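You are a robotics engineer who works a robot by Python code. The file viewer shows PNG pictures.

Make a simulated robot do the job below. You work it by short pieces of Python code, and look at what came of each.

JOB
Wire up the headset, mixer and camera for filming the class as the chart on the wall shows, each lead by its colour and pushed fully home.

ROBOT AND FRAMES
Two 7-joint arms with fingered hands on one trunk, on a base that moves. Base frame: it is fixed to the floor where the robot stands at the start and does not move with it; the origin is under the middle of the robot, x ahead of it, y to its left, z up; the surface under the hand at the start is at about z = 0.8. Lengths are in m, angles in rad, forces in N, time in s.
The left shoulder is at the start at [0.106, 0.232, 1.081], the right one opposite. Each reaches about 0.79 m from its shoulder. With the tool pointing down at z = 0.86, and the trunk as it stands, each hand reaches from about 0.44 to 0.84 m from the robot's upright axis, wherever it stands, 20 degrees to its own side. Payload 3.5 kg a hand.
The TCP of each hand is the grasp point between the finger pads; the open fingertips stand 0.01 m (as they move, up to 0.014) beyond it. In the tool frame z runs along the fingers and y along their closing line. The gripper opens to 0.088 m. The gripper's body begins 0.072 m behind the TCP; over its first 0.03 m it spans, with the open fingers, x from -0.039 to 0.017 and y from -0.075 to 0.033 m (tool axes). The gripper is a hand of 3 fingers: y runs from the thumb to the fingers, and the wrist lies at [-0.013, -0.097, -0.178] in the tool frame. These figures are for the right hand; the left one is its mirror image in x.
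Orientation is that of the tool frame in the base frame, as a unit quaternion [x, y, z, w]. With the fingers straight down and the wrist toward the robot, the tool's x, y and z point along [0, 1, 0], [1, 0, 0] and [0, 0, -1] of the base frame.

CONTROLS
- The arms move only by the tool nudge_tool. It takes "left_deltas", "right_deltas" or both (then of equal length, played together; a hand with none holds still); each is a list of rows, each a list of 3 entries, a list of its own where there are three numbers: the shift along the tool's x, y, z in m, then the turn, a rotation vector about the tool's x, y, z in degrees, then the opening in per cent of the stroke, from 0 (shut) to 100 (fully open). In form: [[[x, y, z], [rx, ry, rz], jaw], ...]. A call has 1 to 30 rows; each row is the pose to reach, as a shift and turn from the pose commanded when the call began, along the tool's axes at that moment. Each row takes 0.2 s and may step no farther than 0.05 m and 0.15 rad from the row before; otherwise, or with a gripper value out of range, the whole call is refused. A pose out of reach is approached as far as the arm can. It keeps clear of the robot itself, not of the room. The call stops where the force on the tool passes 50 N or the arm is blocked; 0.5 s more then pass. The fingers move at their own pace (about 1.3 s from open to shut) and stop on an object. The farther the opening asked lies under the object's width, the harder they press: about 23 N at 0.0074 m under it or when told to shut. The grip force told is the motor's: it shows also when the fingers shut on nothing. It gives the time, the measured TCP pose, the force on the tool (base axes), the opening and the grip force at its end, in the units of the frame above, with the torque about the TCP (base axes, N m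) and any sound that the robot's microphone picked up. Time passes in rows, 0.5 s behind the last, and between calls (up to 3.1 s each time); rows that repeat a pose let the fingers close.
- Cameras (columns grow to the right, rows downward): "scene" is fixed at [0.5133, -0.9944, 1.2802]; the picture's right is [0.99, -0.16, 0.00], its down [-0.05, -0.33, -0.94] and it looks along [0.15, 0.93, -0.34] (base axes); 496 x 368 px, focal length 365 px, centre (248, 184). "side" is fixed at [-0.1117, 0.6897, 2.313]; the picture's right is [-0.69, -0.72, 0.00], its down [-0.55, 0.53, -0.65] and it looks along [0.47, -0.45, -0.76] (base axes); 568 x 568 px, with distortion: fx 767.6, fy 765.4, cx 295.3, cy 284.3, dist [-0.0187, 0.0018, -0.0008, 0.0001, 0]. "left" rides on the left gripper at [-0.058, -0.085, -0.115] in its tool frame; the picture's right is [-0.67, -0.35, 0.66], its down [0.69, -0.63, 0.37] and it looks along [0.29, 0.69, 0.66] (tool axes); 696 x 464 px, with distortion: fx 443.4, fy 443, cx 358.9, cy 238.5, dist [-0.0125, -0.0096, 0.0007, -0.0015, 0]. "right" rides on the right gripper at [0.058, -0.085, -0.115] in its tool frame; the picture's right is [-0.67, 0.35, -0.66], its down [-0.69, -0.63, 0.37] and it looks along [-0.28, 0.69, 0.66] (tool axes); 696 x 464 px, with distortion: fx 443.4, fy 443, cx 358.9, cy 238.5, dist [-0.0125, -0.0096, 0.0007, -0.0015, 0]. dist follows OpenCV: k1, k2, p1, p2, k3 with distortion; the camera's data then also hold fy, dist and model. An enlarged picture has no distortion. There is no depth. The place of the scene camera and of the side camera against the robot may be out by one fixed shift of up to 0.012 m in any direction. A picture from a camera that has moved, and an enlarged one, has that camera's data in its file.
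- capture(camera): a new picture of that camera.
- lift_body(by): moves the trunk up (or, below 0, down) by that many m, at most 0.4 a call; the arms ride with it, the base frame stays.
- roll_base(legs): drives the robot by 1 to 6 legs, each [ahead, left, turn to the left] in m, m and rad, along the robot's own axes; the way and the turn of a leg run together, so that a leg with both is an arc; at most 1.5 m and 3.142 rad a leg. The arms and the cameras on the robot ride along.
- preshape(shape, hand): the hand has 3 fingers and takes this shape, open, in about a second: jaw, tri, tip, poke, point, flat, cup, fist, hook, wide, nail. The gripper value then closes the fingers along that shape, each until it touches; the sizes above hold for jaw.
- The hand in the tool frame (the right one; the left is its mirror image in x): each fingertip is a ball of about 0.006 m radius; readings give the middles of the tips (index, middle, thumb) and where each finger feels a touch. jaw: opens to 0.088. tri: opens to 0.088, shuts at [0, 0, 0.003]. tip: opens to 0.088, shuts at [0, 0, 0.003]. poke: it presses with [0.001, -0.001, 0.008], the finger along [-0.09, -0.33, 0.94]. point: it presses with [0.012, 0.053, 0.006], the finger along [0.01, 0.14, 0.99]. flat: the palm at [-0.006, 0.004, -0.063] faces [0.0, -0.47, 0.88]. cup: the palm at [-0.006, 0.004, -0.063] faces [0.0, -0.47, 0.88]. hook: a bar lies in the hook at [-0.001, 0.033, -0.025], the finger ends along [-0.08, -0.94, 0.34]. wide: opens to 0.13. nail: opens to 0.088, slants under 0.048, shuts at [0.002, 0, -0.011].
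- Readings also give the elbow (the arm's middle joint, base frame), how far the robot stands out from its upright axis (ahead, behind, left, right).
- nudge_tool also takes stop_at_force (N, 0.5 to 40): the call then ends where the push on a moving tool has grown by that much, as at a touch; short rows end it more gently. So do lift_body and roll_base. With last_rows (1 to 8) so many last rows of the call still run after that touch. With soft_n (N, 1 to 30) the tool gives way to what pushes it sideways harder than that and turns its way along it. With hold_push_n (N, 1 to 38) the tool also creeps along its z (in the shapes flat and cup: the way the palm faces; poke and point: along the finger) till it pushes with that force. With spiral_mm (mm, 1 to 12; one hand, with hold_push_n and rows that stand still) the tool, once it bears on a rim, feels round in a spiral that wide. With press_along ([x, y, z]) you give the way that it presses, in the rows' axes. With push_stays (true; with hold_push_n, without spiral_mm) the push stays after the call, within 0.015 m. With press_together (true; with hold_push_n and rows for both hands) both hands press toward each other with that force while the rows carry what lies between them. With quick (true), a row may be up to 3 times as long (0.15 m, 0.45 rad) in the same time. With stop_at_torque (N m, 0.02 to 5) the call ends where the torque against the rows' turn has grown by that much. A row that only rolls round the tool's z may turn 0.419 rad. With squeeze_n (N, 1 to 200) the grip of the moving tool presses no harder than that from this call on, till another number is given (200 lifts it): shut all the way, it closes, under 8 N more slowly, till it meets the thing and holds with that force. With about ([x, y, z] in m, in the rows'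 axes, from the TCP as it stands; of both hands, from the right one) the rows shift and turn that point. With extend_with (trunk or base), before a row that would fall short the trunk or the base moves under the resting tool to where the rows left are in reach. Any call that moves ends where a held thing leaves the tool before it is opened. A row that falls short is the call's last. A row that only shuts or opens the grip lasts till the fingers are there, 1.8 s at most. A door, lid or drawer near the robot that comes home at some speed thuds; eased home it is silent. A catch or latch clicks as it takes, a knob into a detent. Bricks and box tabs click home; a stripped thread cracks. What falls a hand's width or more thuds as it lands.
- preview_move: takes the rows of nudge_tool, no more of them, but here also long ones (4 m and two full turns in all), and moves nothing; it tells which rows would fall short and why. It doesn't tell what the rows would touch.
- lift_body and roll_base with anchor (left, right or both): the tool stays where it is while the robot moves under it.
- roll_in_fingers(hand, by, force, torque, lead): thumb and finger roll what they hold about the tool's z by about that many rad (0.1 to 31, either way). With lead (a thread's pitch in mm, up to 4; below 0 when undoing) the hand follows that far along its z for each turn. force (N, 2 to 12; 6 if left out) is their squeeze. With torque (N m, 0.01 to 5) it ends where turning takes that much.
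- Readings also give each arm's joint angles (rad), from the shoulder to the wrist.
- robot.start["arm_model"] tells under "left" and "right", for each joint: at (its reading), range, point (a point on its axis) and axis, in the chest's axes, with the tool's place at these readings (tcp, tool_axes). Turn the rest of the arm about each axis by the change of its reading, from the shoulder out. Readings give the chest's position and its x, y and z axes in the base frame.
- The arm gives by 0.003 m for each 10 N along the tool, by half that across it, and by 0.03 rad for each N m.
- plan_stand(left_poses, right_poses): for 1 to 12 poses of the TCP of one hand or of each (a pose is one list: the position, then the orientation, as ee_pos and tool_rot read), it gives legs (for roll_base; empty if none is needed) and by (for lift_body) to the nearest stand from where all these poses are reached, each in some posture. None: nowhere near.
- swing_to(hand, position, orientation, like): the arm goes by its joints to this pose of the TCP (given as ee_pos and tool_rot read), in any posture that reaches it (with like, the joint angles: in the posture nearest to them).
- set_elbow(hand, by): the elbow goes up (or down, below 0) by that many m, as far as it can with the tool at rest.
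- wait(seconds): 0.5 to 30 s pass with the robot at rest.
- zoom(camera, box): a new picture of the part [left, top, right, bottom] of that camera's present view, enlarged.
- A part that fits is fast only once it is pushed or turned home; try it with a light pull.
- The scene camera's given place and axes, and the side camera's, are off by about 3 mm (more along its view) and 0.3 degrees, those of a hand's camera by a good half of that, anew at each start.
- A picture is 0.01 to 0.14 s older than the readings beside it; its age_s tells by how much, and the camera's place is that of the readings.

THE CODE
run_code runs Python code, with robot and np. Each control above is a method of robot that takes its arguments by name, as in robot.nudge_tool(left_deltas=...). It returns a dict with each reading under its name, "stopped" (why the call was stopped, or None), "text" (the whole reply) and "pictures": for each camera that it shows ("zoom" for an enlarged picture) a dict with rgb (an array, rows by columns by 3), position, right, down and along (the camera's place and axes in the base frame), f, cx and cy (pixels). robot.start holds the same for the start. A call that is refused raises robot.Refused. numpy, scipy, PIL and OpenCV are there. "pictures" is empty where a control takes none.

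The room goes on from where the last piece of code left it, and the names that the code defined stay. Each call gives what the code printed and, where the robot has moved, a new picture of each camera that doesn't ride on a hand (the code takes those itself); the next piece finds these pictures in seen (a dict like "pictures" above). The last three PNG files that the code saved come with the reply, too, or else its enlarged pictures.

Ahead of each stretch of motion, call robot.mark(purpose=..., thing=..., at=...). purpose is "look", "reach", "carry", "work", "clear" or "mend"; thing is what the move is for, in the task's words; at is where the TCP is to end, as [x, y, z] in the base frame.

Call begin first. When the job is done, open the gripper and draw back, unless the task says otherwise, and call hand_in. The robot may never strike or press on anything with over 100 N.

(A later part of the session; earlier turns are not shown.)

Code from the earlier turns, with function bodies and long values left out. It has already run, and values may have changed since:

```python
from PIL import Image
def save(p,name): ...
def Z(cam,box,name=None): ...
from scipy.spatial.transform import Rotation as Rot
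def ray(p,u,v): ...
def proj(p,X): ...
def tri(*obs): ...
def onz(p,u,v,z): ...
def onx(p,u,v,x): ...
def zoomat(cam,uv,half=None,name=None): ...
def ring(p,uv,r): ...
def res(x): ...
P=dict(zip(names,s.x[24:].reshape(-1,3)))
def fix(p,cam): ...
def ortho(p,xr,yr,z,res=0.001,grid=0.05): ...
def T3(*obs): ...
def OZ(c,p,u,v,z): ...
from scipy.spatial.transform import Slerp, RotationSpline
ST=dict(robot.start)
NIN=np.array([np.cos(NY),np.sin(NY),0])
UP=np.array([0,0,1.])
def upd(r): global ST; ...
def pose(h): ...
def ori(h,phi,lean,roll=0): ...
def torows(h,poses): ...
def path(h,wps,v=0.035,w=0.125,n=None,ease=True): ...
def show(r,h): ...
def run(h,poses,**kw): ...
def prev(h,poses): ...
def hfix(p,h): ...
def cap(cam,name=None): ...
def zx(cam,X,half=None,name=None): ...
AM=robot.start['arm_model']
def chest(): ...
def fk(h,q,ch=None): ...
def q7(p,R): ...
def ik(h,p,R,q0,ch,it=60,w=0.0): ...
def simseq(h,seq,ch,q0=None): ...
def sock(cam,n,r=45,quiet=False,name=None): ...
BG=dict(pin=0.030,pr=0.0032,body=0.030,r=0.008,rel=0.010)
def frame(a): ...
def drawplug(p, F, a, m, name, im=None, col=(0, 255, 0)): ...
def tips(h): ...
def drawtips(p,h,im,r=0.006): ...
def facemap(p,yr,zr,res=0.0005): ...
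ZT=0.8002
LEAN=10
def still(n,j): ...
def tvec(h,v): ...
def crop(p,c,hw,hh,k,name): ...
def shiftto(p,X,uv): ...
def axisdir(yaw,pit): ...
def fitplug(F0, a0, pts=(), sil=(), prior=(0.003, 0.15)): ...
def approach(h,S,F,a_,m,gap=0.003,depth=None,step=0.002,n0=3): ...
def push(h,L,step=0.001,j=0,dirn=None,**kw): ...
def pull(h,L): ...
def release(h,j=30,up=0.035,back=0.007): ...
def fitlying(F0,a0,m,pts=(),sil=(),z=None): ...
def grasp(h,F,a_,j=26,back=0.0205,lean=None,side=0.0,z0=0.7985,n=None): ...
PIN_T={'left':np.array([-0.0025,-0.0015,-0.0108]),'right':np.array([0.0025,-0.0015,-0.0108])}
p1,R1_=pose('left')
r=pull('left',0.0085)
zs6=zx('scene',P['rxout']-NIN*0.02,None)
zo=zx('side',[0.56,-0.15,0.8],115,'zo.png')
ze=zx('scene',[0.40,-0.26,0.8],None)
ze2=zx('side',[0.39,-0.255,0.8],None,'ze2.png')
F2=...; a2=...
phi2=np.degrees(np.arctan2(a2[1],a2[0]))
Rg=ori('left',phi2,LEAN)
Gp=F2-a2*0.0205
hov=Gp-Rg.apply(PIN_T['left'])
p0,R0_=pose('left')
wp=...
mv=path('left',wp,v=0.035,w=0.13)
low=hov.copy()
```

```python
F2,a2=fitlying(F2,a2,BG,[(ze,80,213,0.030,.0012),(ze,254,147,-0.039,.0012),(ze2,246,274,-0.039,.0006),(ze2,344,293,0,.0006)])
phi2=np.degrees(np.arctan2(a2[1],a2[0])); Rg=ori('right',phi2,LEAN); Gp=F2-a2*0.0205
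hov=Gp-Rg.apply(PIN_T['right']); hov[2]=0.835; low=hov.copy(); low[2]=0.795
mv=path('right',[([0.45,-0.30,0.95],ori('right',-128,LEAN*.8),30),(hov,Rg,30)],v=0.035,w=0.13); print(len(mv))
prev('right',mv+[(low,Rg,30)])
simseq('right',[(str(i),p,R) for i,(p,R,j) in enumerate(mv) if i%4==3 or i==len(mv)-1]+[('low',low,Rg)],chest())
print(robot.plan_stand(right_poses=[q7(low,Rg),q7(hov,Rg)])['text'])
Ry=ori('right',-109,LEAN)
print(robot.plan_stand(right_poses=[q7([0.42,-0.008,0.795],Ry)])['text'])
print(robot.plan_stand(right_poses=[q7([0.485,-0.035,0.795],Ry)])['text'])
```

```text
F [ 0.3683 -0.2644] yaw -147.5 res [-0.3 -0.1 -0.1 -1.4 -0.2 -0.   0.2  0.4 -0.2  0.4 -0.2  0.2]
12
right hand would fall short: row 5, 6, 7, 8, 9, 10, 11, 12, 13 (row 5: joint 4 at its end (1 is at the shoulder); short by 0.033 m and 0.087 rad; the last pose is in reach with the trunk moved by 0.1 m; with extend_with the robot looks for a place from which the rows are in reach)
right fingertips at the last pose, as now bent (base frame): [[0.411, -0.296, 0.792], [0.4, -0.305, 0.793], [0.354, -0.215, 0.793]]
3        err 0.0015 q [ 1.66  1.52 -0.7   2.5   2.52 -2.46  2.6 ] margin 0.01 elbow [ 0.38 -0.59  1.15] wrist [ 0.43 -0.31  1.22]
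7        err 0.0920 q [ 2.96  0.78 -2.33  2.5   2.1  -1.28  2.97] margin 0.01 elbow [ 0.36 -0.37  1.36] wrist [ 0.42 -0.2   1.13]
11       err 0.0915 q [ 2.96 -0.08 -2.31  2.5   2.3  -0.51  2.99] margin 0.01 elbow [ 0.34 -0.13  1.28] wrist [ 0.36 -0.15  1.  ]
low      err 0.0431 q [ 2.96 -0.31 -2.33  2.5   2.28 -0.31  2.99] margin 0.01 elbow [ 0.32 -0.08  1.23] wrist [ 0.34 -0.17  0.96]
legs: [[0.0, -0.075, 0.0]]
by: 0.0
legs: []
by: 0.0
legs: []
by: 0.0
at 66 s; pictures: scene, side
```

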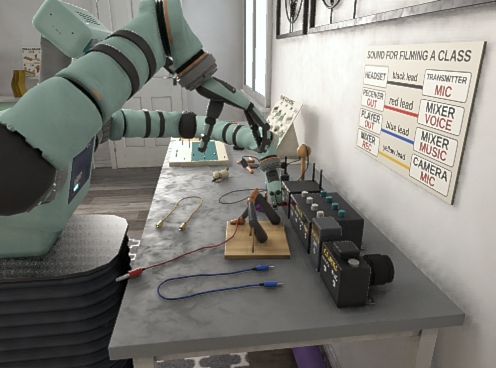

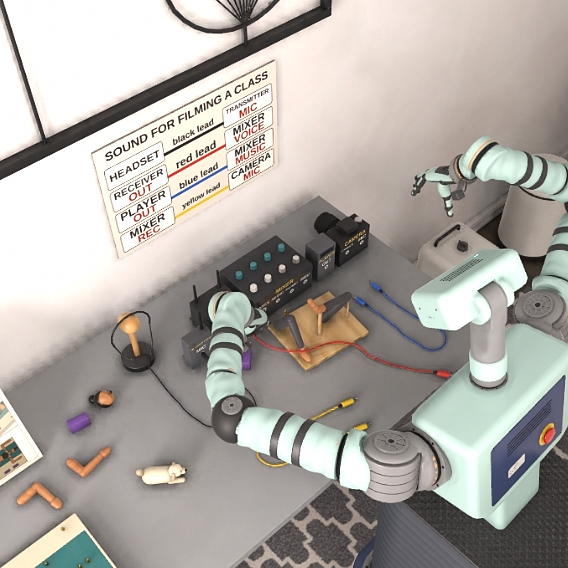

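```python
def chest_at(x,y,hd):
    bx,by,bh=ST['robot x, y, heading']; c,C=chest()
    Rz=Rot.from_euler('z',np.radians(hd)-bh).as_matrix()
    return Rz@(c-np.array([bx,by,0]))+np.array([x,y,0]),Rz@C
def evalstand(h,x,y,hd,seq,q0=None):
    ch=chest_at(x,y,hd); lo,hi=np.array(AM[h]['range']).T
    q=np.array(q0 if q0 is not None else ST[h+'_joint angles']); p0,R0_,_,_=fk(h,q,ch); R0_=Rot.from_matrix(R0_); worst=0; mg=9
    for p,R in seq:
        sl=Slerp([0,1],Rot.concatenate([R0_,R]))
        for u in np.linspace(0,1,9)[1:]:
            q,e,pts=ik(h,p0+(p-p0)*u,sl(u),q,ch,it=30); worst=max(worst,e); mg=min(mg,np.minimum(q-lo,hi-q).min())
        p0,R0_=p,R
    return worst,mg,q,pts
for x in(0.03,-0.02,-0.07):
  for y in(-0.1,-0.03,0.04):
    for hd in(0,-15):
        w,mg,q,pts=evalstand('right',x,y,hd,[(hov,Rg),(low,Rg)]); print(x,y,hd,round(w,4),round(mg,2),q.round(2),pts[3].round(2))
```

```text
0.03 -0.1 0 0.0139 0.01 [ 2.74 -0.03 -2.56  2.29  2.1  -0.62  2.99] [ 0.31 -0.15  1.26]
0.03 -0.1 -15 0.0002 0.01 [ 2.61  0.07 -2.31  2.06  2.11 -1.06  2.99] [ 0.31 -0.25  1.24]
0.03 -0.03 0 0.1162 0.01 [ 2.6   0.27 -2.56  2.42  1.7  -0.82  2.99] [ 0.36 -0.16  1.27]
0.03 -0.03 -15 0.0002 0.01 [ 2.63  0.12 -2.52  2.19  1.88 -0.85  2.99] [ 0.31 -0.2   1.26]
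0.03 0.04 0 0.0814 0.01 [ 2.26  1.04 -2.52  2.49  1.57 -1.55  2.99] [ 0.37 -0.33  1.21]
0.03 0.04 -15 0.0211 0.01 [ 2.47  0.45 -2.56  2.26  1.63 -1.07  2.99] [ 0.32 -0.24  1.25]
-0.02 -0.1 0 0.0005 0.01 [ 2.57  0.21 -2.56  2.15  2.06 -0.92  2.99] [ 0.31 -0.22  1.25]
-0.02 -0.1 -15 0.0002 0.01 [ 2.37  0.25 -2.19  1.9   2.08 -1.41  2.99] [ 0.3  -0.32  1.21]
-0.02 -0.03 0 0.0492 0.01 [ 2.46  0.5  -2.56  2.26  1.78 -1.07  2.99] [ 0.34 -0.24  1.25]
-0.02 -0.03 -15 0.0002 0.01 [ 2.3   0.46 -2.24  2.02  1.9  -1.43  2.99] [ 0.3  -0.32  1.21]
-0.02 0.04 0 0.0319 0.01 [ 2.31  0.95 -2.56  2.33  1.6  -1.4   2.99] [ 0.33 -0.31  1.22]
-0.02 0.04 -15 0.0002 0.01 [ 1.96  0.85 -1.97  2.1   1.76 -1.85  2.99] [ 0.27 -0.38  1.14]
-0.07 -0.1 0 0.0002 0.01 [ 2.36  0.46 -2.4   1.99  2.04 -1.29  2.99] [ 0.3  -0.3   1.22]
-0.07 -0.1 -15 0.0002 0.01 [ 2.08  0.37 -1.94  1.71  2.03 -1.82  2.99] [ 0.27 -0.38  1.14]
-0.07 -0.03 0 0.0002 0.01 [ 2.33  0.67 -2.47  2.1   1.84 -1.3   2.99] [ 0.3  -0.3   1.22]
-0.07 -0.03 -15 0.0002 0.01 [ 1.9   0.62 -1.8   1.83  1.9  -2.    2.99] [ 0.25 -0.4   1.11]
-0.07 0.04 0 0.0002 0.01 [ 1.86  1.19 -1.97  2.17  1.73 -1.89  2.99] [ 0.26 -0.39  1.14]
-0.07 0.04 -15 0.0001 0.04 [ 1.53  0.84 -1.42  1.9   1.81 -2.35  2.94] [ 0.2  -0.41  1.03]
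at 66 s; pictures: none, as the robot has not moved
```

```python
RgL=ori('left',phi2,LEAN); hovL=Gp-RgL.apply(PIN_T['left']); hovL[2]=0.835; lowL=hovL.copy(); lowL[2]=0.795
def allsol(h,p,R,ch,n=40,seed=0):
    rng=np.random.default_rng(seed); lo,hi=np.array(AM[h]['range']).T; out=[]
    for k in range(n):
        q0=np.array([1.3,0.6,-0.7,1.5,2.3,-2.0,-1.2])+rng.normal(0,0.5,7); q,e,pts=ik(h,p,R,np.clip(q0,lo+.05,hi-.05),ch,it=60)
        if e<5e-4 and q[5]<0 and pts[3][2]>0.92: out.append((np.minimum(q-lo,hi-q).min(),q,pts))
    return sorted(out,key=lambda t:-t[0])
for x in(0.127,0.06,0.0):
  for y in(-0.1,-0.2,-0.3):
    for hd in(0,-20):
        s_=allsol('left',lowL,RgL,chest_at(x,y,hd),n=14)
        if s_: print(x,y,hd,round(s_[0][0],2),s_[0][1].round(2),s_[0][2][3].round(2))
        else: print(x,y,hd,None)
print(robot.plan_stand(left_poses=[q7(lowL,RgL),q7(hovL,RgL)])['text'])
```

```text
0.127 -0.1 0 0.08 [ 1.67 -0.21 -1.33  1.2   2.79 -2.42 -1.45] [ 0.47 -0.04  0.99]
0.127 -0.1 -20 0.19 [ 1.58  0.23 -1.35  1.64  2.67 -2.1  -1.38] [ 0.56 -0.06  0.99]
0.127 -0.2 0 0.15 [ 1.73  0.14 -1.49  1.7   2.71 -2.07 -1.59] [ 0.52 -0.05  1.03]
0.127 -0.2 -20 0.29 [ 1.62  0.53 -1.5   2.06  2.57 -1.82 -1.47] [ 0.6  -0.09  1.03]
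0.127 -0.3 0 0.24 [ 1.68  0.45 -1.54  2.07  2.62 -1.99 -1.6 ] [ 0.54 -0.06  1.04]
0.127 -0.3 -20 0.13 [ 1.15  0.74 -1.16  2.38  2.68 -2.35 -1.04] [ 0.58 -0.07  0.93]
0.06 -0.1 0 None
0.06 -0.1 -20 0.11 [ 1.6   0.3  -1.35  1.5   2.75 -2.23 -1.49] [ 0.51 -0.05  1.  ]
0.06 -0.2 0 0.08 [ 1.81  0.18 -1.56  1.51  2.78 -2.11 -1.8 ] [ 0.46 -0.05  1.05]
0.06 -0.2 -20 0.2 [ 1.61  0.62 -1.47  1.92  2.66 -1.98 -1.59] [ 0.54 -0.06  1.03]
0.06 -0.3 0 0.16 [ 1.68  0.5  -1.52  1.87  2.7  -2.15 -1.73] [ 0.47 -0.05  1.04]
0.06 -0.3 -20 0.26 [ 1.44  0.93 -1.4   2.23  2.6  -2.06 -1.54] [ 0.54 -0.06  1.02]
0.0 -0.1 0 None
0.0 -0.1 -20 0.05 [ 1.62  0.33 -1.35  1.33  2.81 -2.36 -1.59] [ 0.45 -0.04  1.01]
0.0 -0.2 0 0.02 [ 1.74  0.16 -1.47  1.28  2.84 -2.39 -1.79] [ 0.4  -0.05  1.03]
0.0 -0.2 -20 0.13 [ 1.59  0.67 -1.44  1.76  2.73 -2.16 -1.67] [ 0.48 -0.05  1.03]
0.0 -0.3 0 0.1 [ 1.68  0.49 -1.49  1.66  2.77 -2.32 -1.81] [ 0.41 -0.05  1.04]
0.0 -0.3 -20 0.17 [ 1.42  0.97 -1.34  2.06  2.7  -2.23 -1.63] [ 0.47 -0.04  1.02]
legs: [[0.0, -0.075, 0.0]]
by: 0.0
at 66 s; pictures: scene, side
```

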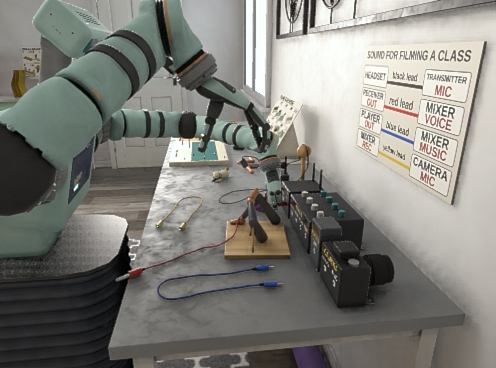

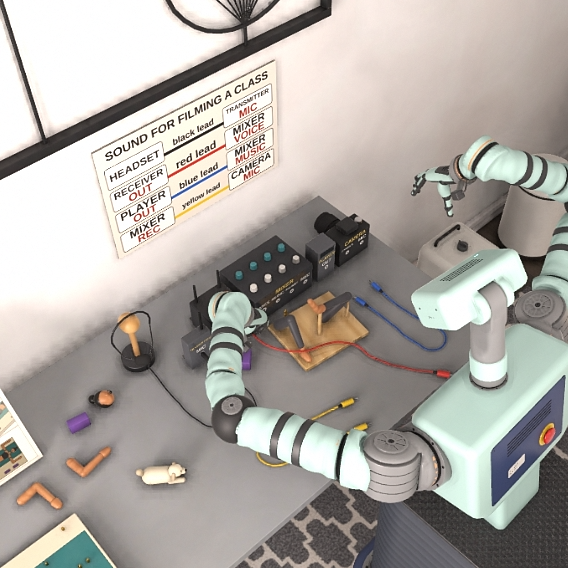

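```python
p0,R0_=pose('left')
park=np.array([0.66,0.025,0.965])
robot.mark(purpose='clear',thing='red lead at receiver OUT',at=[float(x) for x in park])
mv=[(p0,R0_,30)]+[(p,R,30) for p,R,j in path('left',[(p0+[-0.004,0.001,0.035],R0_,30),([0.735,0.015,0.925],ori('left',-6,LEAN,2),30),(park,ori('left',-18,LEAN),30)],v=0.03)]
r=run('left',mv); print(r['left_elbow'],r['left_joint angles'])
robot.mark(purpose='reach',thing='red lead, second plug',at=[float(x) for x in lowL])
r=upd(robot.roll_base(legs=[[-0.005,-0.08,0.0]])); show(r,'left'); print(r['robot x, y, heading'],r['stands out'])
mv=path('left',[([0.55,-0.11,0.94],ori('left',-62,LEAN),30),([0.44,-0.21,0.885],ori('left',-120,LEAN),30),(hovL,RgL,30)],v=0.035,w=0.13); print(len(mv))
prev('left',mv+[(lowL,RgL,30)])
zd7=zx('side',P['rxout']-NIN*0.04,None,'zd7.png')
```

```text
left t 69.5 stop None pos [0.6616, 0.0237, 0.9645] F [0.2, -0.1, -0.8] T [0.02, 0.03, 0.02] gap 0.027 grip 0.1
   {"left joints allow a turn about the tool's z of": [0.698, -2.618]}
[0.4688, 0.3221, 1.0925] [1.585, 1.117, -1.042, 1.641, 2.539, -1.484, -0.677]
left t 71.0 stop None pos [0.6573, -0.0598, 0.9651] F [-0.1, 0.2, 0.7] T [0.02, -0.01, -0.01] gap 0.027 grip 0.0
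[0.1219, -0.1858, 0.002] [0.603, 0.252, 0.488, 0.577]
19
left hand would fall short: row 12, 13, 14, 15, 16 (row 12: joint 5 at its end (1 is at the shoulder); short by 0.021 m and 0.14 rad; another posture of the arm reaches the last pose; with extend_with the robot looks for a place from which the rows are in reach)
left fingertips at the last pose, as now bent (base frame): [[0.375, -0.235, 0.804], [0.383, -0.256, 0.835], [0.395, -0.269, 0.807]]
at 71 s; pictures: scene, side, zd7.png
```

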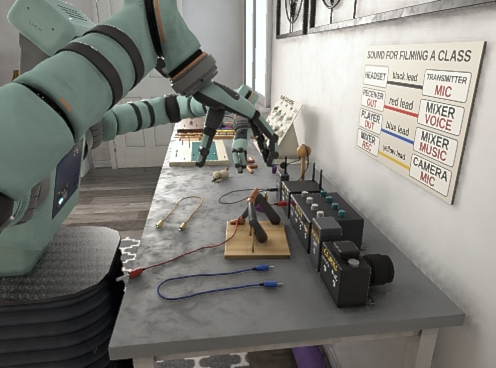

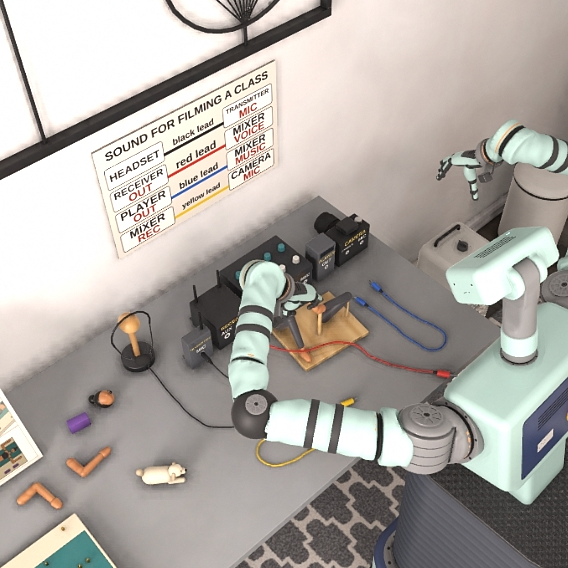

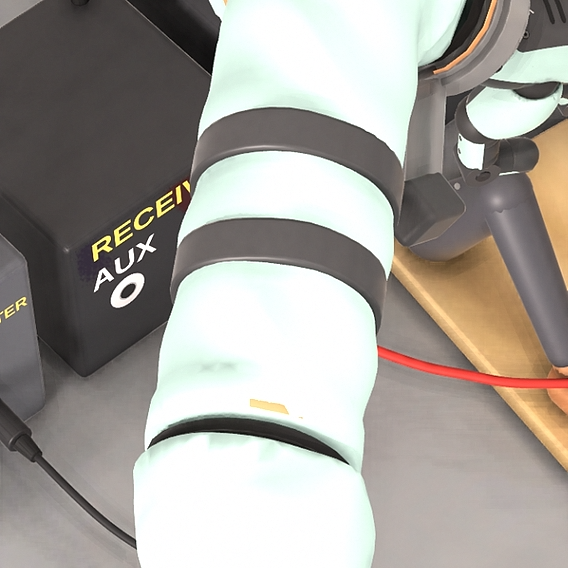

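```python
s_=allsol('left',hovL,RgL,chest(),n=25); print([(round(m,2),q.round(2),p[3].round(2)) for m,q,p in s_[:3]])
qe=s_[0][1]; qs=np.array(ST['left_joint angles'])
for u in np.linspace(0,1,6):
    p,R,pts,_=fk('left',qs+(qe-qs)*u); print(u.round(1),p,np.degrees(np.arctan2(R[1,0],R[0,0])).round(),R[:,2].round(2),pts[3].round(2))
for nm,wp in {
 'a':[([0.55,-0.12,0.93],ori('left',-50,LEAN),30),([0.44,-0.21,0.865],ori('left',-100,LEAN),30),(hovL,RgL,30)],
 'b':[([0.55,-0.12,0.94],ori('left',-60,LEAN,-10),30),([0.44,-0.21,0.885],ori('left',-118,LEAN,-12),30),(hovL,RgL,30)],
 'c':[([0.55,-0.12,0.94],ori('left',-60,LEAN-8),30),([0.44,-0.21,0.885],ori('left',-118,LEAN-10),30),(hovL,RgL,30)],
 'd':[([0.55,-0.12,0.94],ori('left',-60,LEAN+8),30),([0.44,-0.21,0.885],ori('left',-118,LEAN+10),30),(hovL,RgL,30)]}.items():
    mv=path('left',wp,v=0.035,w=0.13); print(nm,len(mv)); prev('left',mv+[(lowL,RgL,30)])
```

```text
[(np.float64(0.03), array([ 1.82,  0.13, -1.44,  1.66,  2.83, -2.13, -1.56]), array([ 0.51, -0.05,  1.06])), (np.float64(0.03), array([ 1.79,  0.12, -1.42,  1.66,  2.83, -2.16, -1.53]), array([ 0.51, -0.05,  1.05])), (np.float64(0.03), array([ 1.77,  0.12, -1.4 ,  1.66,  2.83, -2.19, -1.5 ]), array([ 0.51, -0.05,  1.04]))]
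0.0 [ 0.6546 -0.059   0.9625] -18.0 [ 0.17 -0.05 -0.98] [0.46 0.24 1.09]
0.2 [ 0.6115 -0.1235  0.9292] -43.0 [ 0.16 -0.07 -0.99] [0.5  0.19 1.08]
0.4 [ 0.5594 -0.1767  0.9012] -69.0 [ 0.13 -0.11 -0.99] [0.52 0.13 1.07]
0.6 [ 0.5015 -0.2167  0.8769] -95.0 [ 0.07 -0.14 -0.99] [0.53 0.07 1.07]
0.8 [ 0.4409 -0.2426  0.8551] -122.0 [-0.03 -0.15 -0.99] [0.53 0.01 1.06]
1.0 [ 0.3811 -0.2544  0.835 ] -147.0 [-0.15 -0.09 -0.98] [ 0.51 -0.05  1.06]
a 19
every row is in reach
left fingertips at the last pose, as now bent (base frame): [[0.375, -0.235, 0.804], [0.383, -0.256, 0.835], [0.395, -0.269, 0.807]]
b 19
left hand would fall short: row 7, 8, 9, 10, 11, 12, 13, 14, 15, 16, 17, 18, 19 (row 7: joint 5 at its end (1 is at the shoulder); short by 0.009 m and 0.07 rad; another posture of the arm reaches the last pose; with extend_with the robot looks for a place from which the rows are in reach)
left fingertips at the last pose, as now bent (base frame): [[0.375, -0.235, 0.804], [0.383, -0.256, 0.835], [0.395, -0.269, 0.807]]
c 19
left hand would fall short: row 9, 10, 11, 12, 13, 14, 15, 16 (row 9: joint 5 at its end (1 is at the shoulder); short by 0.019 m and 0.122 rad; another posture of the arm reaches the last pose; with extend_with the robot looks for a place from which the rows are in reach)
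left fingertips at the last pose, as now bent (base frame): [[0.375, -0.235, 0.804], [0.383, -0.256, 0.835], [0.395, -0.269, 0.807]]
d 19
every row is in reach
left fingertips at the last pose, as now bent (base frame): [[0.375, -0.235, 0.804], [0.383, -0.256, 0.835], [0.395, -0.269, 0.807]]
at 71 s; pictures: scene, side
```

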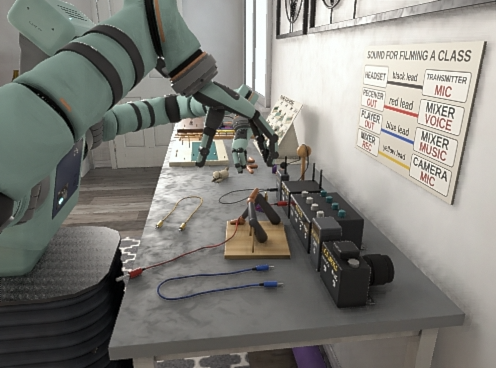

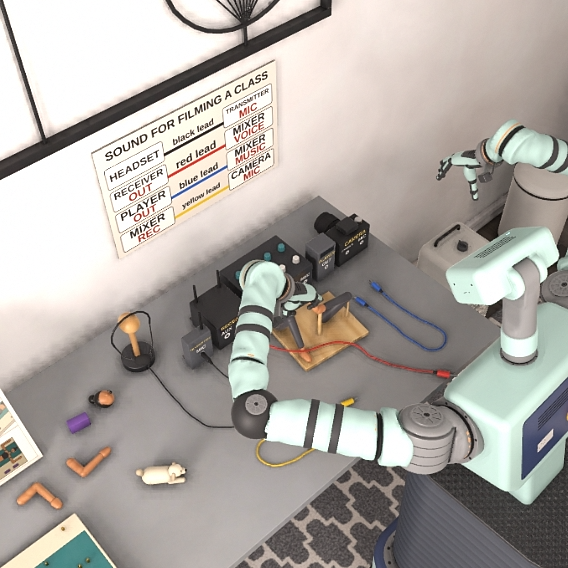

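```python
mv=path('left',[([0.55,-0.12,0.935],ori('left',-52,LEAN+4),30),([0.44,-0.21,0.87],ori('left',-104,LEAN+5),30),(hovL,RgL,30)],v=0.035,w=0.13)
t=prev('left',mv+[(lowL,RgL,30)])['text']
if t.startswith('every'):
    r=run('left',mv); print(r['left_elbow'],r['left_joint angles'])
    zr1=zx('left',F2-a2*0.012,120); drawtips(zr1,'left',drawplug(zr1,F2,a2,BG,None)).save('fit.png'); save(zr1,'zr1.png')
```

```text
every row is in reach
left fingertips at the last pose, as now bent (base frame): [[0.375, -0.235, 0.804], [0.383, -0.256, 0.835], [0.395, -0.269, 0.807]]
left t 75.2 stop None pos [0.3811, -0.2543, 0.8352] F [0.6, -0.2, -0.5] T [0.0, 0.0, 0.01] gap 0.027 grip 0.0
   {"left joints allow a turn about the tool's z of": [2.269, -3.84]}
[0.5118, -0.0452, 1.0322] [1.737, 0.113, -1.377, 1.672, 2.822, -2.232, -1.452]
at 75 s; pictures: scene, side, fit.png, zr1.png
```

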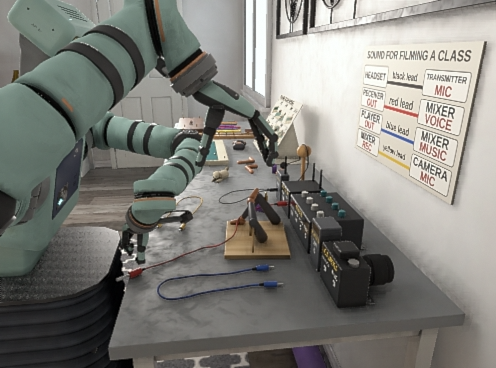

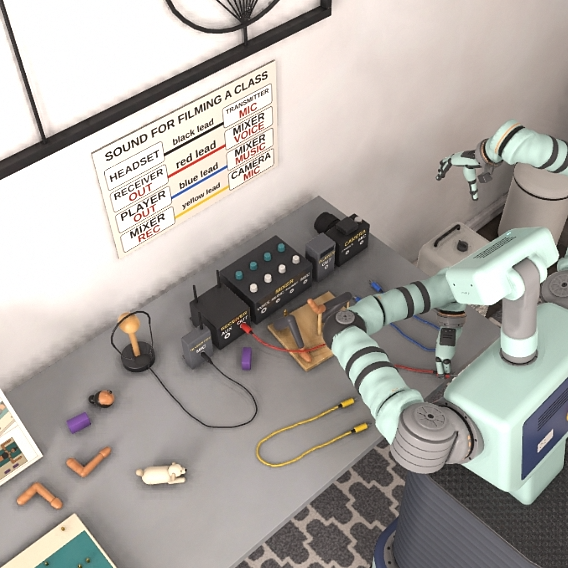

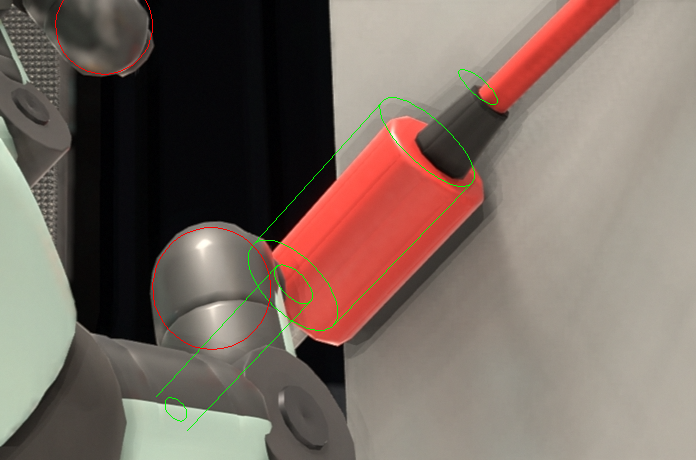

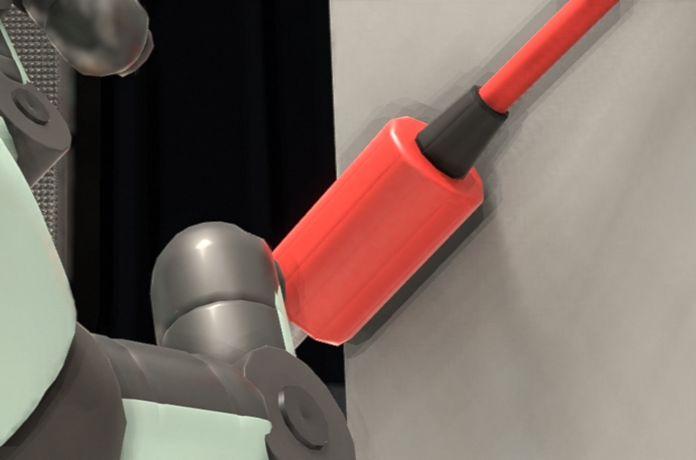

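```python
F2,a2=fitlying(F2,a2,BG,[(zr1,491,99,-0.039,.0003)],[(zr1,389,123,.0075,.0002),(zr1,274,249,.0075,.0002),(zr1,482,201,.0075,.0002),(zr1,347,340,.0075,.0002)])
print('edge',onz(zr1,330,20,ZT),onz(zr1,346,400,ZT))
Gp=F2-a2*0.0205; s_=np.cross(UP,a2); print('tips land',Gp+s_*0.0174,Gp-s_*0.0174)
ze=zx('scene',[0.40,-0.26,0.8],None); drawplug(ze,F2,a2,BG,'ze.png')
drawplug(zr1,F2,a2,BG,'fit.png')
```

```text
F [ 0.3702 -0.2666] yaw -147.0 res [ 0.3  0.3 -0.1 -1.  -0.1 -0.5 -0.3]
edge [ 0.3713 -0.2257  0.8002] [ 0.3699 -0.2792  0.8002]
tips land [ 0.3969 -0.2701  0.8077] [ 0.3779 -0.2409  0.8077]
at 75 s; pictures: ze.png, fit.png
```

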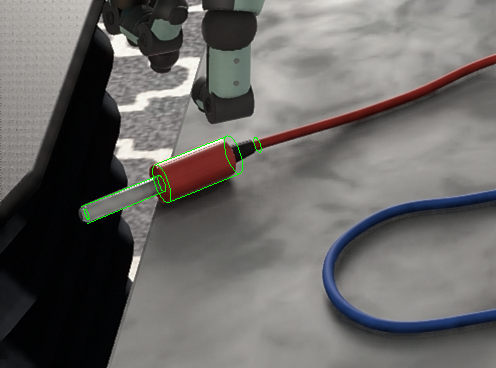

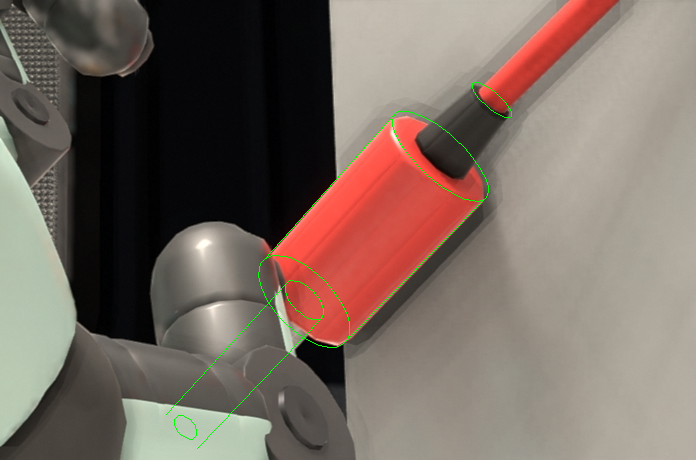

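```python
Gp=grasp('left',F2,a2,27,back=0.021)
zr2=zx('left',F2-a2*0.02,110); drawtips(zr2,'left',drawplug(zr2,F2,a2,BG,None)).save('fit.png')
ze=zx('scene',[0.40,-0.26,0.8],None,'ze.png')
```

```text
left t 76.4 stop None pos [0.3853, -0.2557, 0.7987] F [0.8, 0.4, 0.2] T [0.0, 0.01, 0.01] gap 0.024 grip 0.0
   {"left joints allow a turn about the tool's z of": [2.269, -3.84]}
left t 78.9 stop None pos [0.3847, -0.2564, 0.7952] F [0.0, 0.2, 1.3] T [0.05, -0.04, -0.01] gap 0.0122 grip 4.8
   {'left_mean force': [-0.33, 0.27, 1.98], 'left_touch': [[-0.0035, 0.0068, -0.0103], None, [-0.0023, -0.0086, -0.0118]], 'right_mean force': [0.04, 0.01, -0.09], "left joints allow a turn about the tool's z of": [2.094, -3.84]}
[[-0.0033, 0.0104, -0.0112], [0.0067, -0.0029, -0.0442], [-0.0023, -0.0127, -0.0114]]
at 79 s; pictures: scene, side, fit.png, ze.png
```

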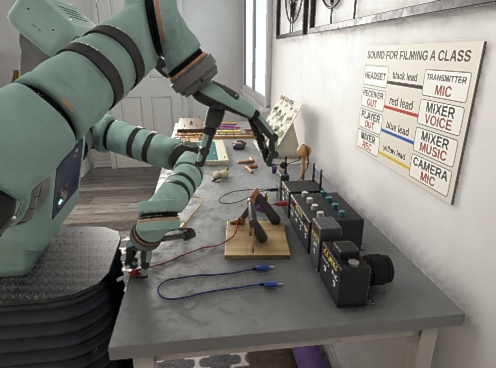

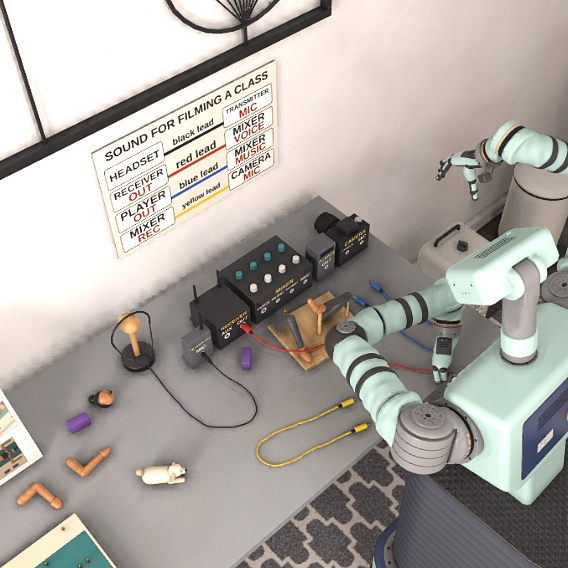

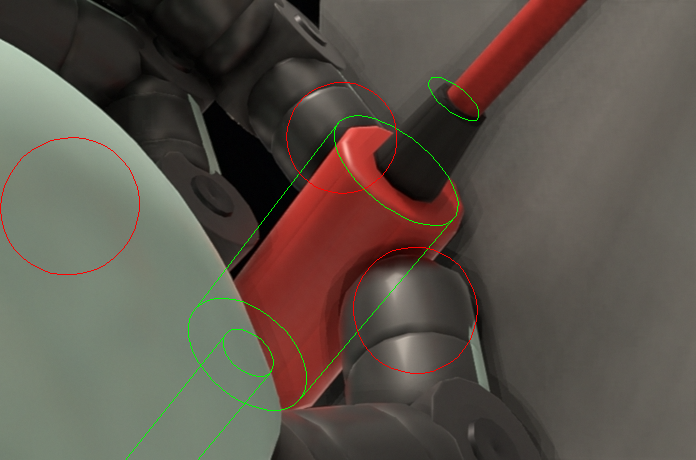

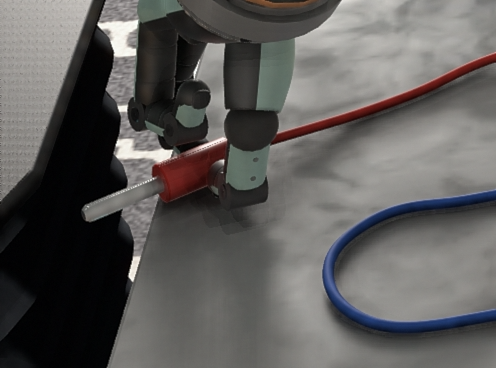

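```python
p0,R0_=pose('left')
F2,a2=fitlying(F2,a2,BG,[(zr2,461,104,-0.039,.0003)],[(zr2,343,136,.0075,.0002),(zr2,236,279,.0075,.0002),(zr2,462,222,.0075,.0002),(zr2,312,400,.0075,.0002)],z=p0[2]+0.0118)
FtR=R0_.inv().apply(F2-p0); atR=R0_.inv().apply(a2); print(FtR,atR)
wait2=np.array([0.495,-0.01,1.01])
robot.mark(purpose='carry',thing='red lead to mixer VOICE',at=[float(x) for x in wait2])
mv=path('left',[(p0+[0.003,0.002,0.02],R0_,0),([0.43,-0.21,0.865],ori('left',-106,LEAN+5),0),([0.48,-0.11,0.945],ori('left',-60,LEAN+4),0),(wait2,ori('left',-25,LEAN),0)],v=0.022,w=0.12)
print(len(mv),[ (p-p0).round(3) for p,R,j in mv[:3]]); t=prev('left',mv)['text']
if t.startswith('every'):
    r=run('left',mv,squeeze_n=16); print(r['left_fingertips'],r['left_elbow'])
    p1,R1_=pose('left'); Fw=p1+R1_.apply(FtR); aw=R1_.apply(atR)
    zr3=zx('left',Fw-aw*0.02,110); drawplug(zr3,Fw,aw,BG,'fit.png')
    zo=zx('side',[0.62,-0.12,0.85],115,'zo.png'); zo2=zx('scene',[0.62,-0.1,0.9],90,'zo2.png')
```

```text
F [ 0.3708 -0.2675] yaw -146.4 res [ 0.1  0.1 -0.1 -0.9 -1.6 -0.9 -1.3]
[ 0.0196 -0.0017 -0.0085] [ 0.9846 -0.0084  0.1746]
21 [array([0.001, 0.001, 0.012]), array([0.005, 0.004, 0.027]), array([0.011, 0.009, 0.036])]
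every row is in reach
left fingertips at the last pose, as now bent (base frame): [[0.487, -0.016, 1.02], [0.496, -0.006, 1.054], [0.497, 0.004, 1.021]]
left t 83.6 stop None pos [0.4964, -0.0092, 1.0087] F [0.4, 0.4, -0.5] T [-0.02, 0.01, 0.0] gap 0.0104 grip 7.3
   {'left_touch': [[-0.0032, 0.0068, -0.0113], None, [-0.0033, -0.0093, -0.0123]], "left joints allow a turn about the tool's z of": [0.175, -0.873]}
[[-0.003, 0.0091, -0.011], [0.0071, -0.0018, -0.0511], [-0.0026, -0.0126, -0.0113]] [0.3542, 0.3175, 1.136]
at 84 s; pictures: scene, side, fit.png, zo.png, zo2.png
```

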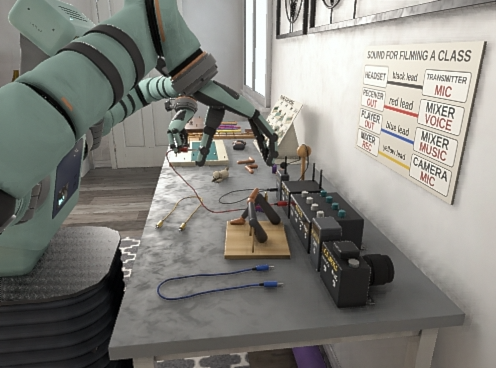

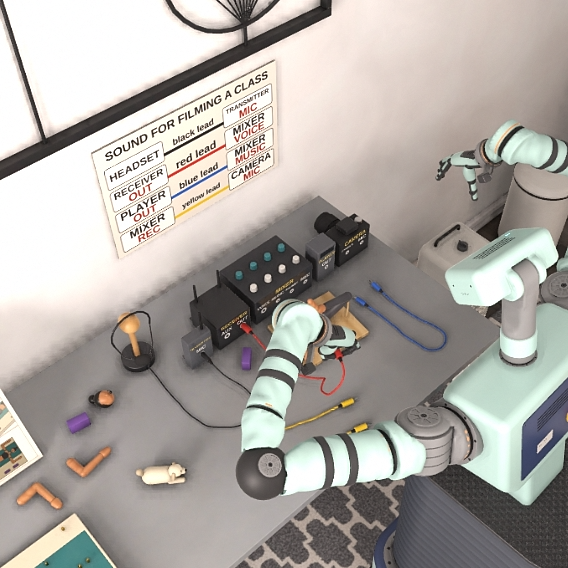

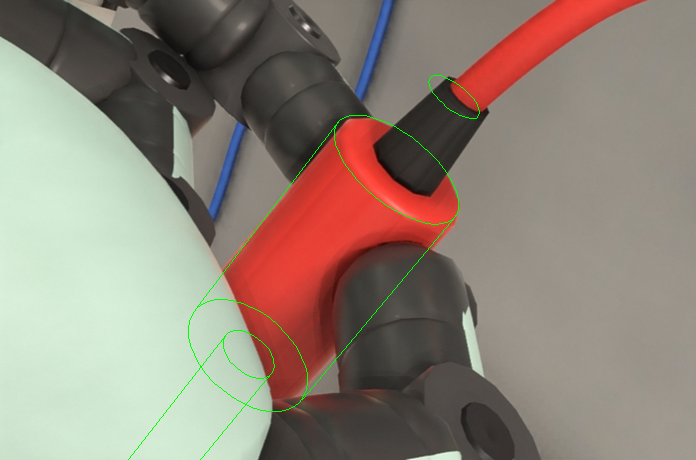

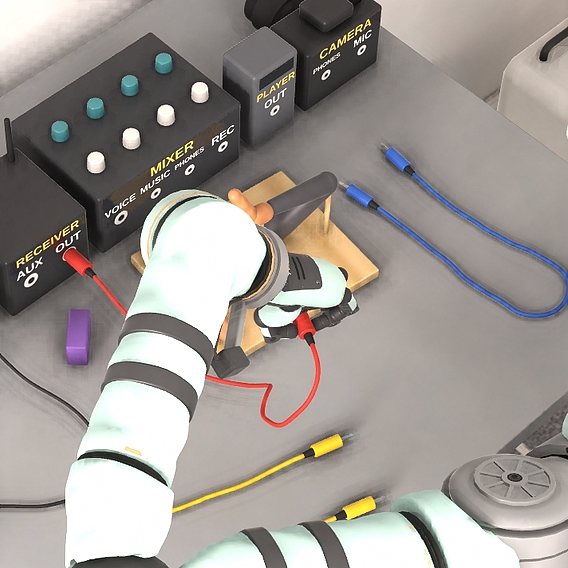

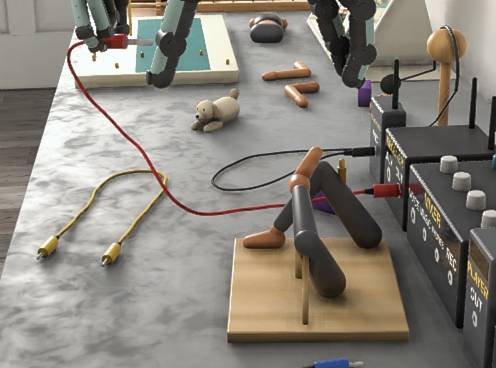

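```python
ank=np.array([0.663,-0.1307,0.9084]); kn=np.array([0.6558,-0.215,0.892]); sx=(ank-kn)/np.linalg.norm(ank-kn)
sy=np.cross(sx,UP); sy/=np.linalg.norm(sy); Rs=Rot.from_matrix(np.stack([sx,sy,np.cross(sx,sy)],1)); print(Rs.as_matrix())
gs=kn+(ank-kn)*((-0.171+0.215)/(0.215-0.1307)); sz=Rs.as_matrix()[:,2]; gt=gs+sz*0.002; print(gt)
robot.mark(purpose='reach',thing='wooden figure stand in front of the mixer',at=[float(x) for x in gt])
mv=path('right',[([0.645,-0.25,1.01],Slerp([0,1],Rot.concatenate([pose('right')[1],Rs]))(0.75),60),(gt-sz*0.04,Rs,52),(gt,Rs,52)],v=0.03)
t=prev('right',mv)['text']
simseq('right',[('g',gt,Rs)],chest())
if t.startswith('every'):
    r=run('right',mv); print(r['right_elbow'],tips('right'))
    zg=zx('right',gs,150); drawtips(zg,'right',Image.fromarray(zg['rgb'])).save('zg.png')
    zo2=zx('scene',gs,None,'zo2.png')
```

```text
[[ 0.0835  0.9964  0.0162]
 [ 0.9782 -0.0851  0.1896]
 [ 0.1903  0.     -0.9817]]
[ 0.6596 -0.1706  0.8986]
every row is in reach
right fingertips at the last pose, as now bent (base frame): [[0.707, -0.169, 0.898], [0.706, -0.183, 0.895], [0.607, -0.166, 0.898]]
g        err 0.0000 q [ 1.52  0.63 -1.05  1.89  1.42 -1.94  2.24] margin 0.62 elbow [ 0.52 -0.49  1.02] wrist [ 0.56 -0.21  1.07]
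right t 87.8 stop None pos [0.6578, -0.1702, 0.8992] F [0.2, 0.7, 0.0] T [0.0, 0.0, 0.01] gap 0.0463 grip 0.0
   {'left_touch': [[-0.0034, 0.0054, -0.0111], None, [-0.0017, -0.0086, -0.0115]], "right joints allow a turn about the tool's z of": [0.524, -2.967]}
[0.5162, -0.493, 1.0244] [[ 0.687  -0.1666  0.8968]
 [ 0.6858 -0.1802  0.8943]
 [ 0.6294 -0.1672  0.8968]]
at 88 s; pictures: scene, side, zg.png, zo2.png
```

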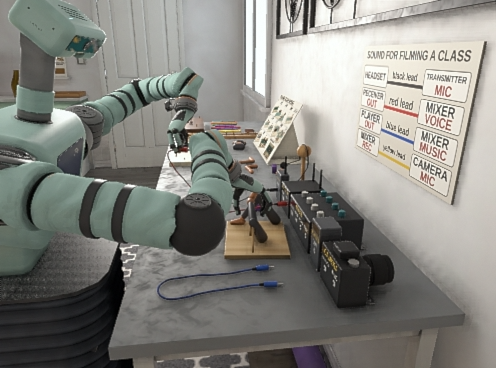

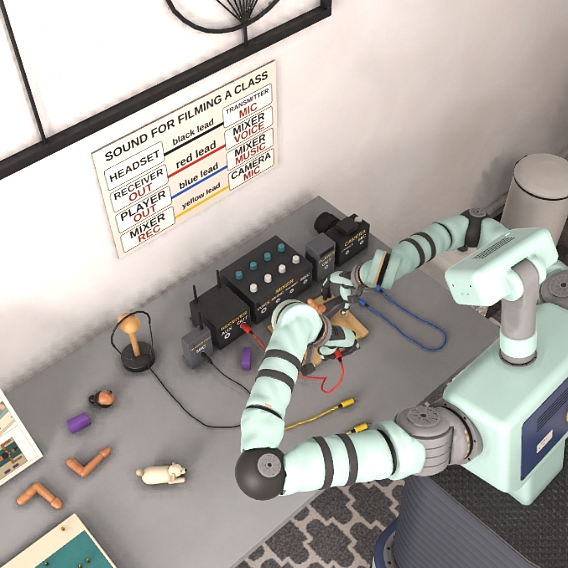

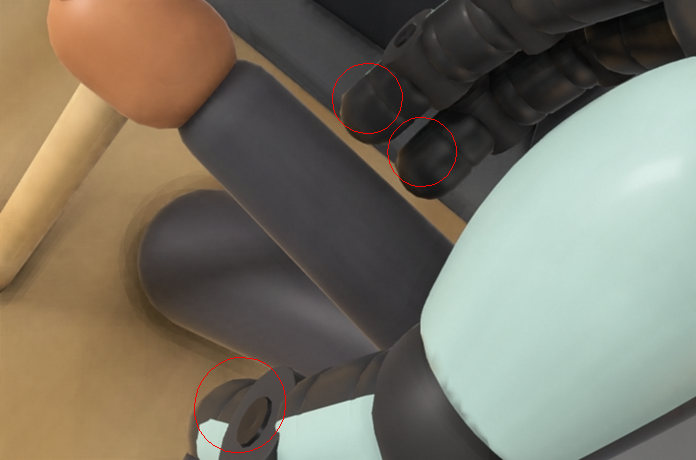

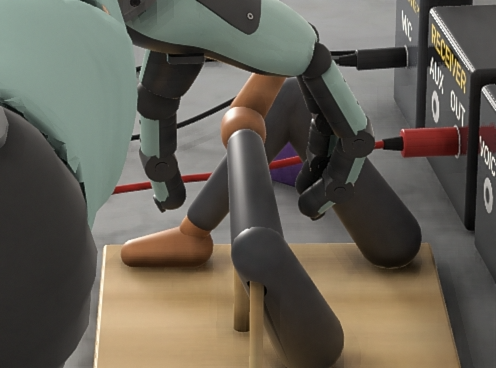

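```python
p0,R0_=pose('right'); pg=p0+np.array([0.002,0,-0.001])
r=run('right',[(pg,R0_,40),(pg,R0_,0)],squeeze_n=14); print(r['right_fingertips'])
Cst=np.array([0.678,-0.138,0]); p0,R0_=pose('right')
def slid(u,th=8,t=np.array([-0.033,0.005,0])):
    Rz=Rot.from_euler('z',th*u,degrees=True); return (Cst+Rz.apply(p0-Cst)+t*u+UP*0.0005*min(1,3*u),Rz*R0_,0)
robot.mark(purpose='carry',thing='wooden figure stand, a little away from the mixer',at=[float(x) for x in slid(1)[0]])
if r['right_finger_gap']>0.012:
    r=run('right',[slid(u) for u in(0.08,0.22,0.38,0.54,0.70,0.84,0.95,1.0)],stop_at_force=10)
zo2=zx('scene',[0.68,-0.14,0.85],55,'zo2.png'); zg=zx('right',pose('right')[0]-UP*0.03,300,'zg.png')
```

```text
right t 89.9 stop None pos [0.6611, -0.171, 0.8986] F [0.8, -0.4, -0.3] T [0.0, 0.01, -0.04] gap 0.0077 grip 6.8
   {'left_touch': [[-0.0027, 0.006, -0.0112], None, [-0.0027, -0.0096, -0.0114]], 'right_touch': [[0.008, 0.0105, -0.0191], None, [0.0027, -0.0056, -0.0192]], "right joints allow a turn about the tool's z of": [0.524, -2.967]}
[[0.0044, 0.0038, 0.0028], [-0.0092, 0.0076, 0.0009], [0.0, -0.0015, -0.0013]]
at 90 s; pictures: scene, side, zo2.png, zg.png
```

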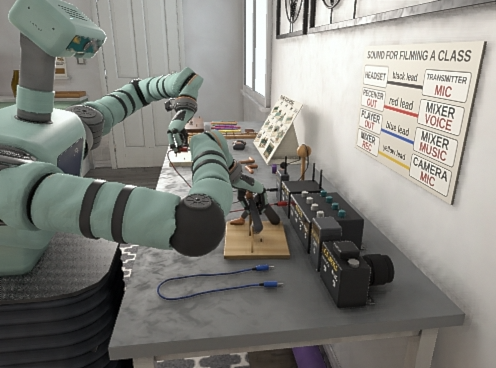

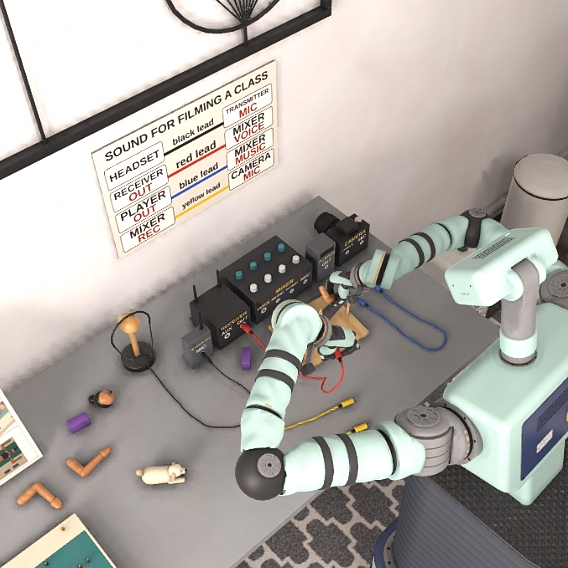

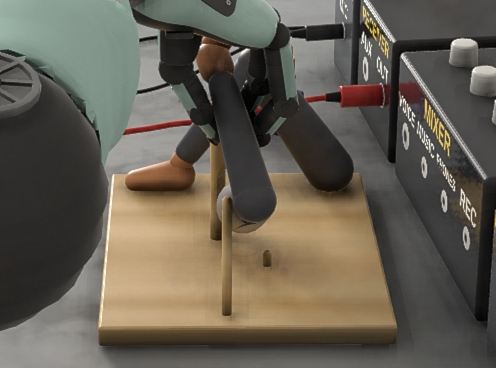

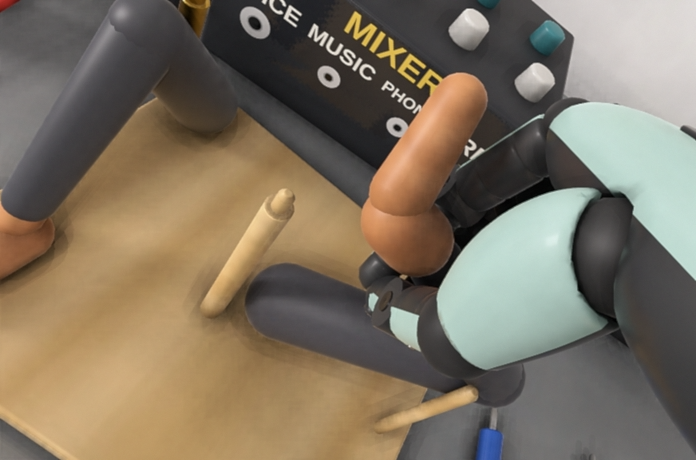

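```python
r=upd(robot.wait(seconds=0.5)); show(r,'right'); print(r['right_fingertips'])
m1=zx('scene',[0.665,-0.17,0.875],None,'m1.png')
m1c=crop(m1,proj(m1,np.array([0.668,-0.18,0.87])),100,125,4,'m1c.png')
m2=zx('side',[0.665,-0.17,0.88],None,'m2.png')
m3=zx('right',[0.665,-0.175,0.87],170,'m3.png')
```

```text
right t 90.4 stop None pos [0.6611, -0.171, 0.8986] F [0.6, -0.2, 0.2] T [0.06, -0.01, 0.0] gap 0.0036 grip 6.1
   {'left_mean force': [-0.11, -0.71, -0.21], 'left_touch': [[-0.0027, 0.0058, -0.0103], None, [-0.003, -0.0088, -0.0112]], 'right_mean force': [0.21, -0.04, 0.25], 'right_touch': [[0.0072, 0.0112, -0.0205], None, [0.0026, -0.0074, -0.019]]}
[[0.0045, 0.0042, 0.0028], [-0.0091, 0.0083, 0.0015], [-0.0008, -0.0038, 0.0018]]
at 90 s; pictures: scene, side, m1c.png, m2.png, m3.png
```

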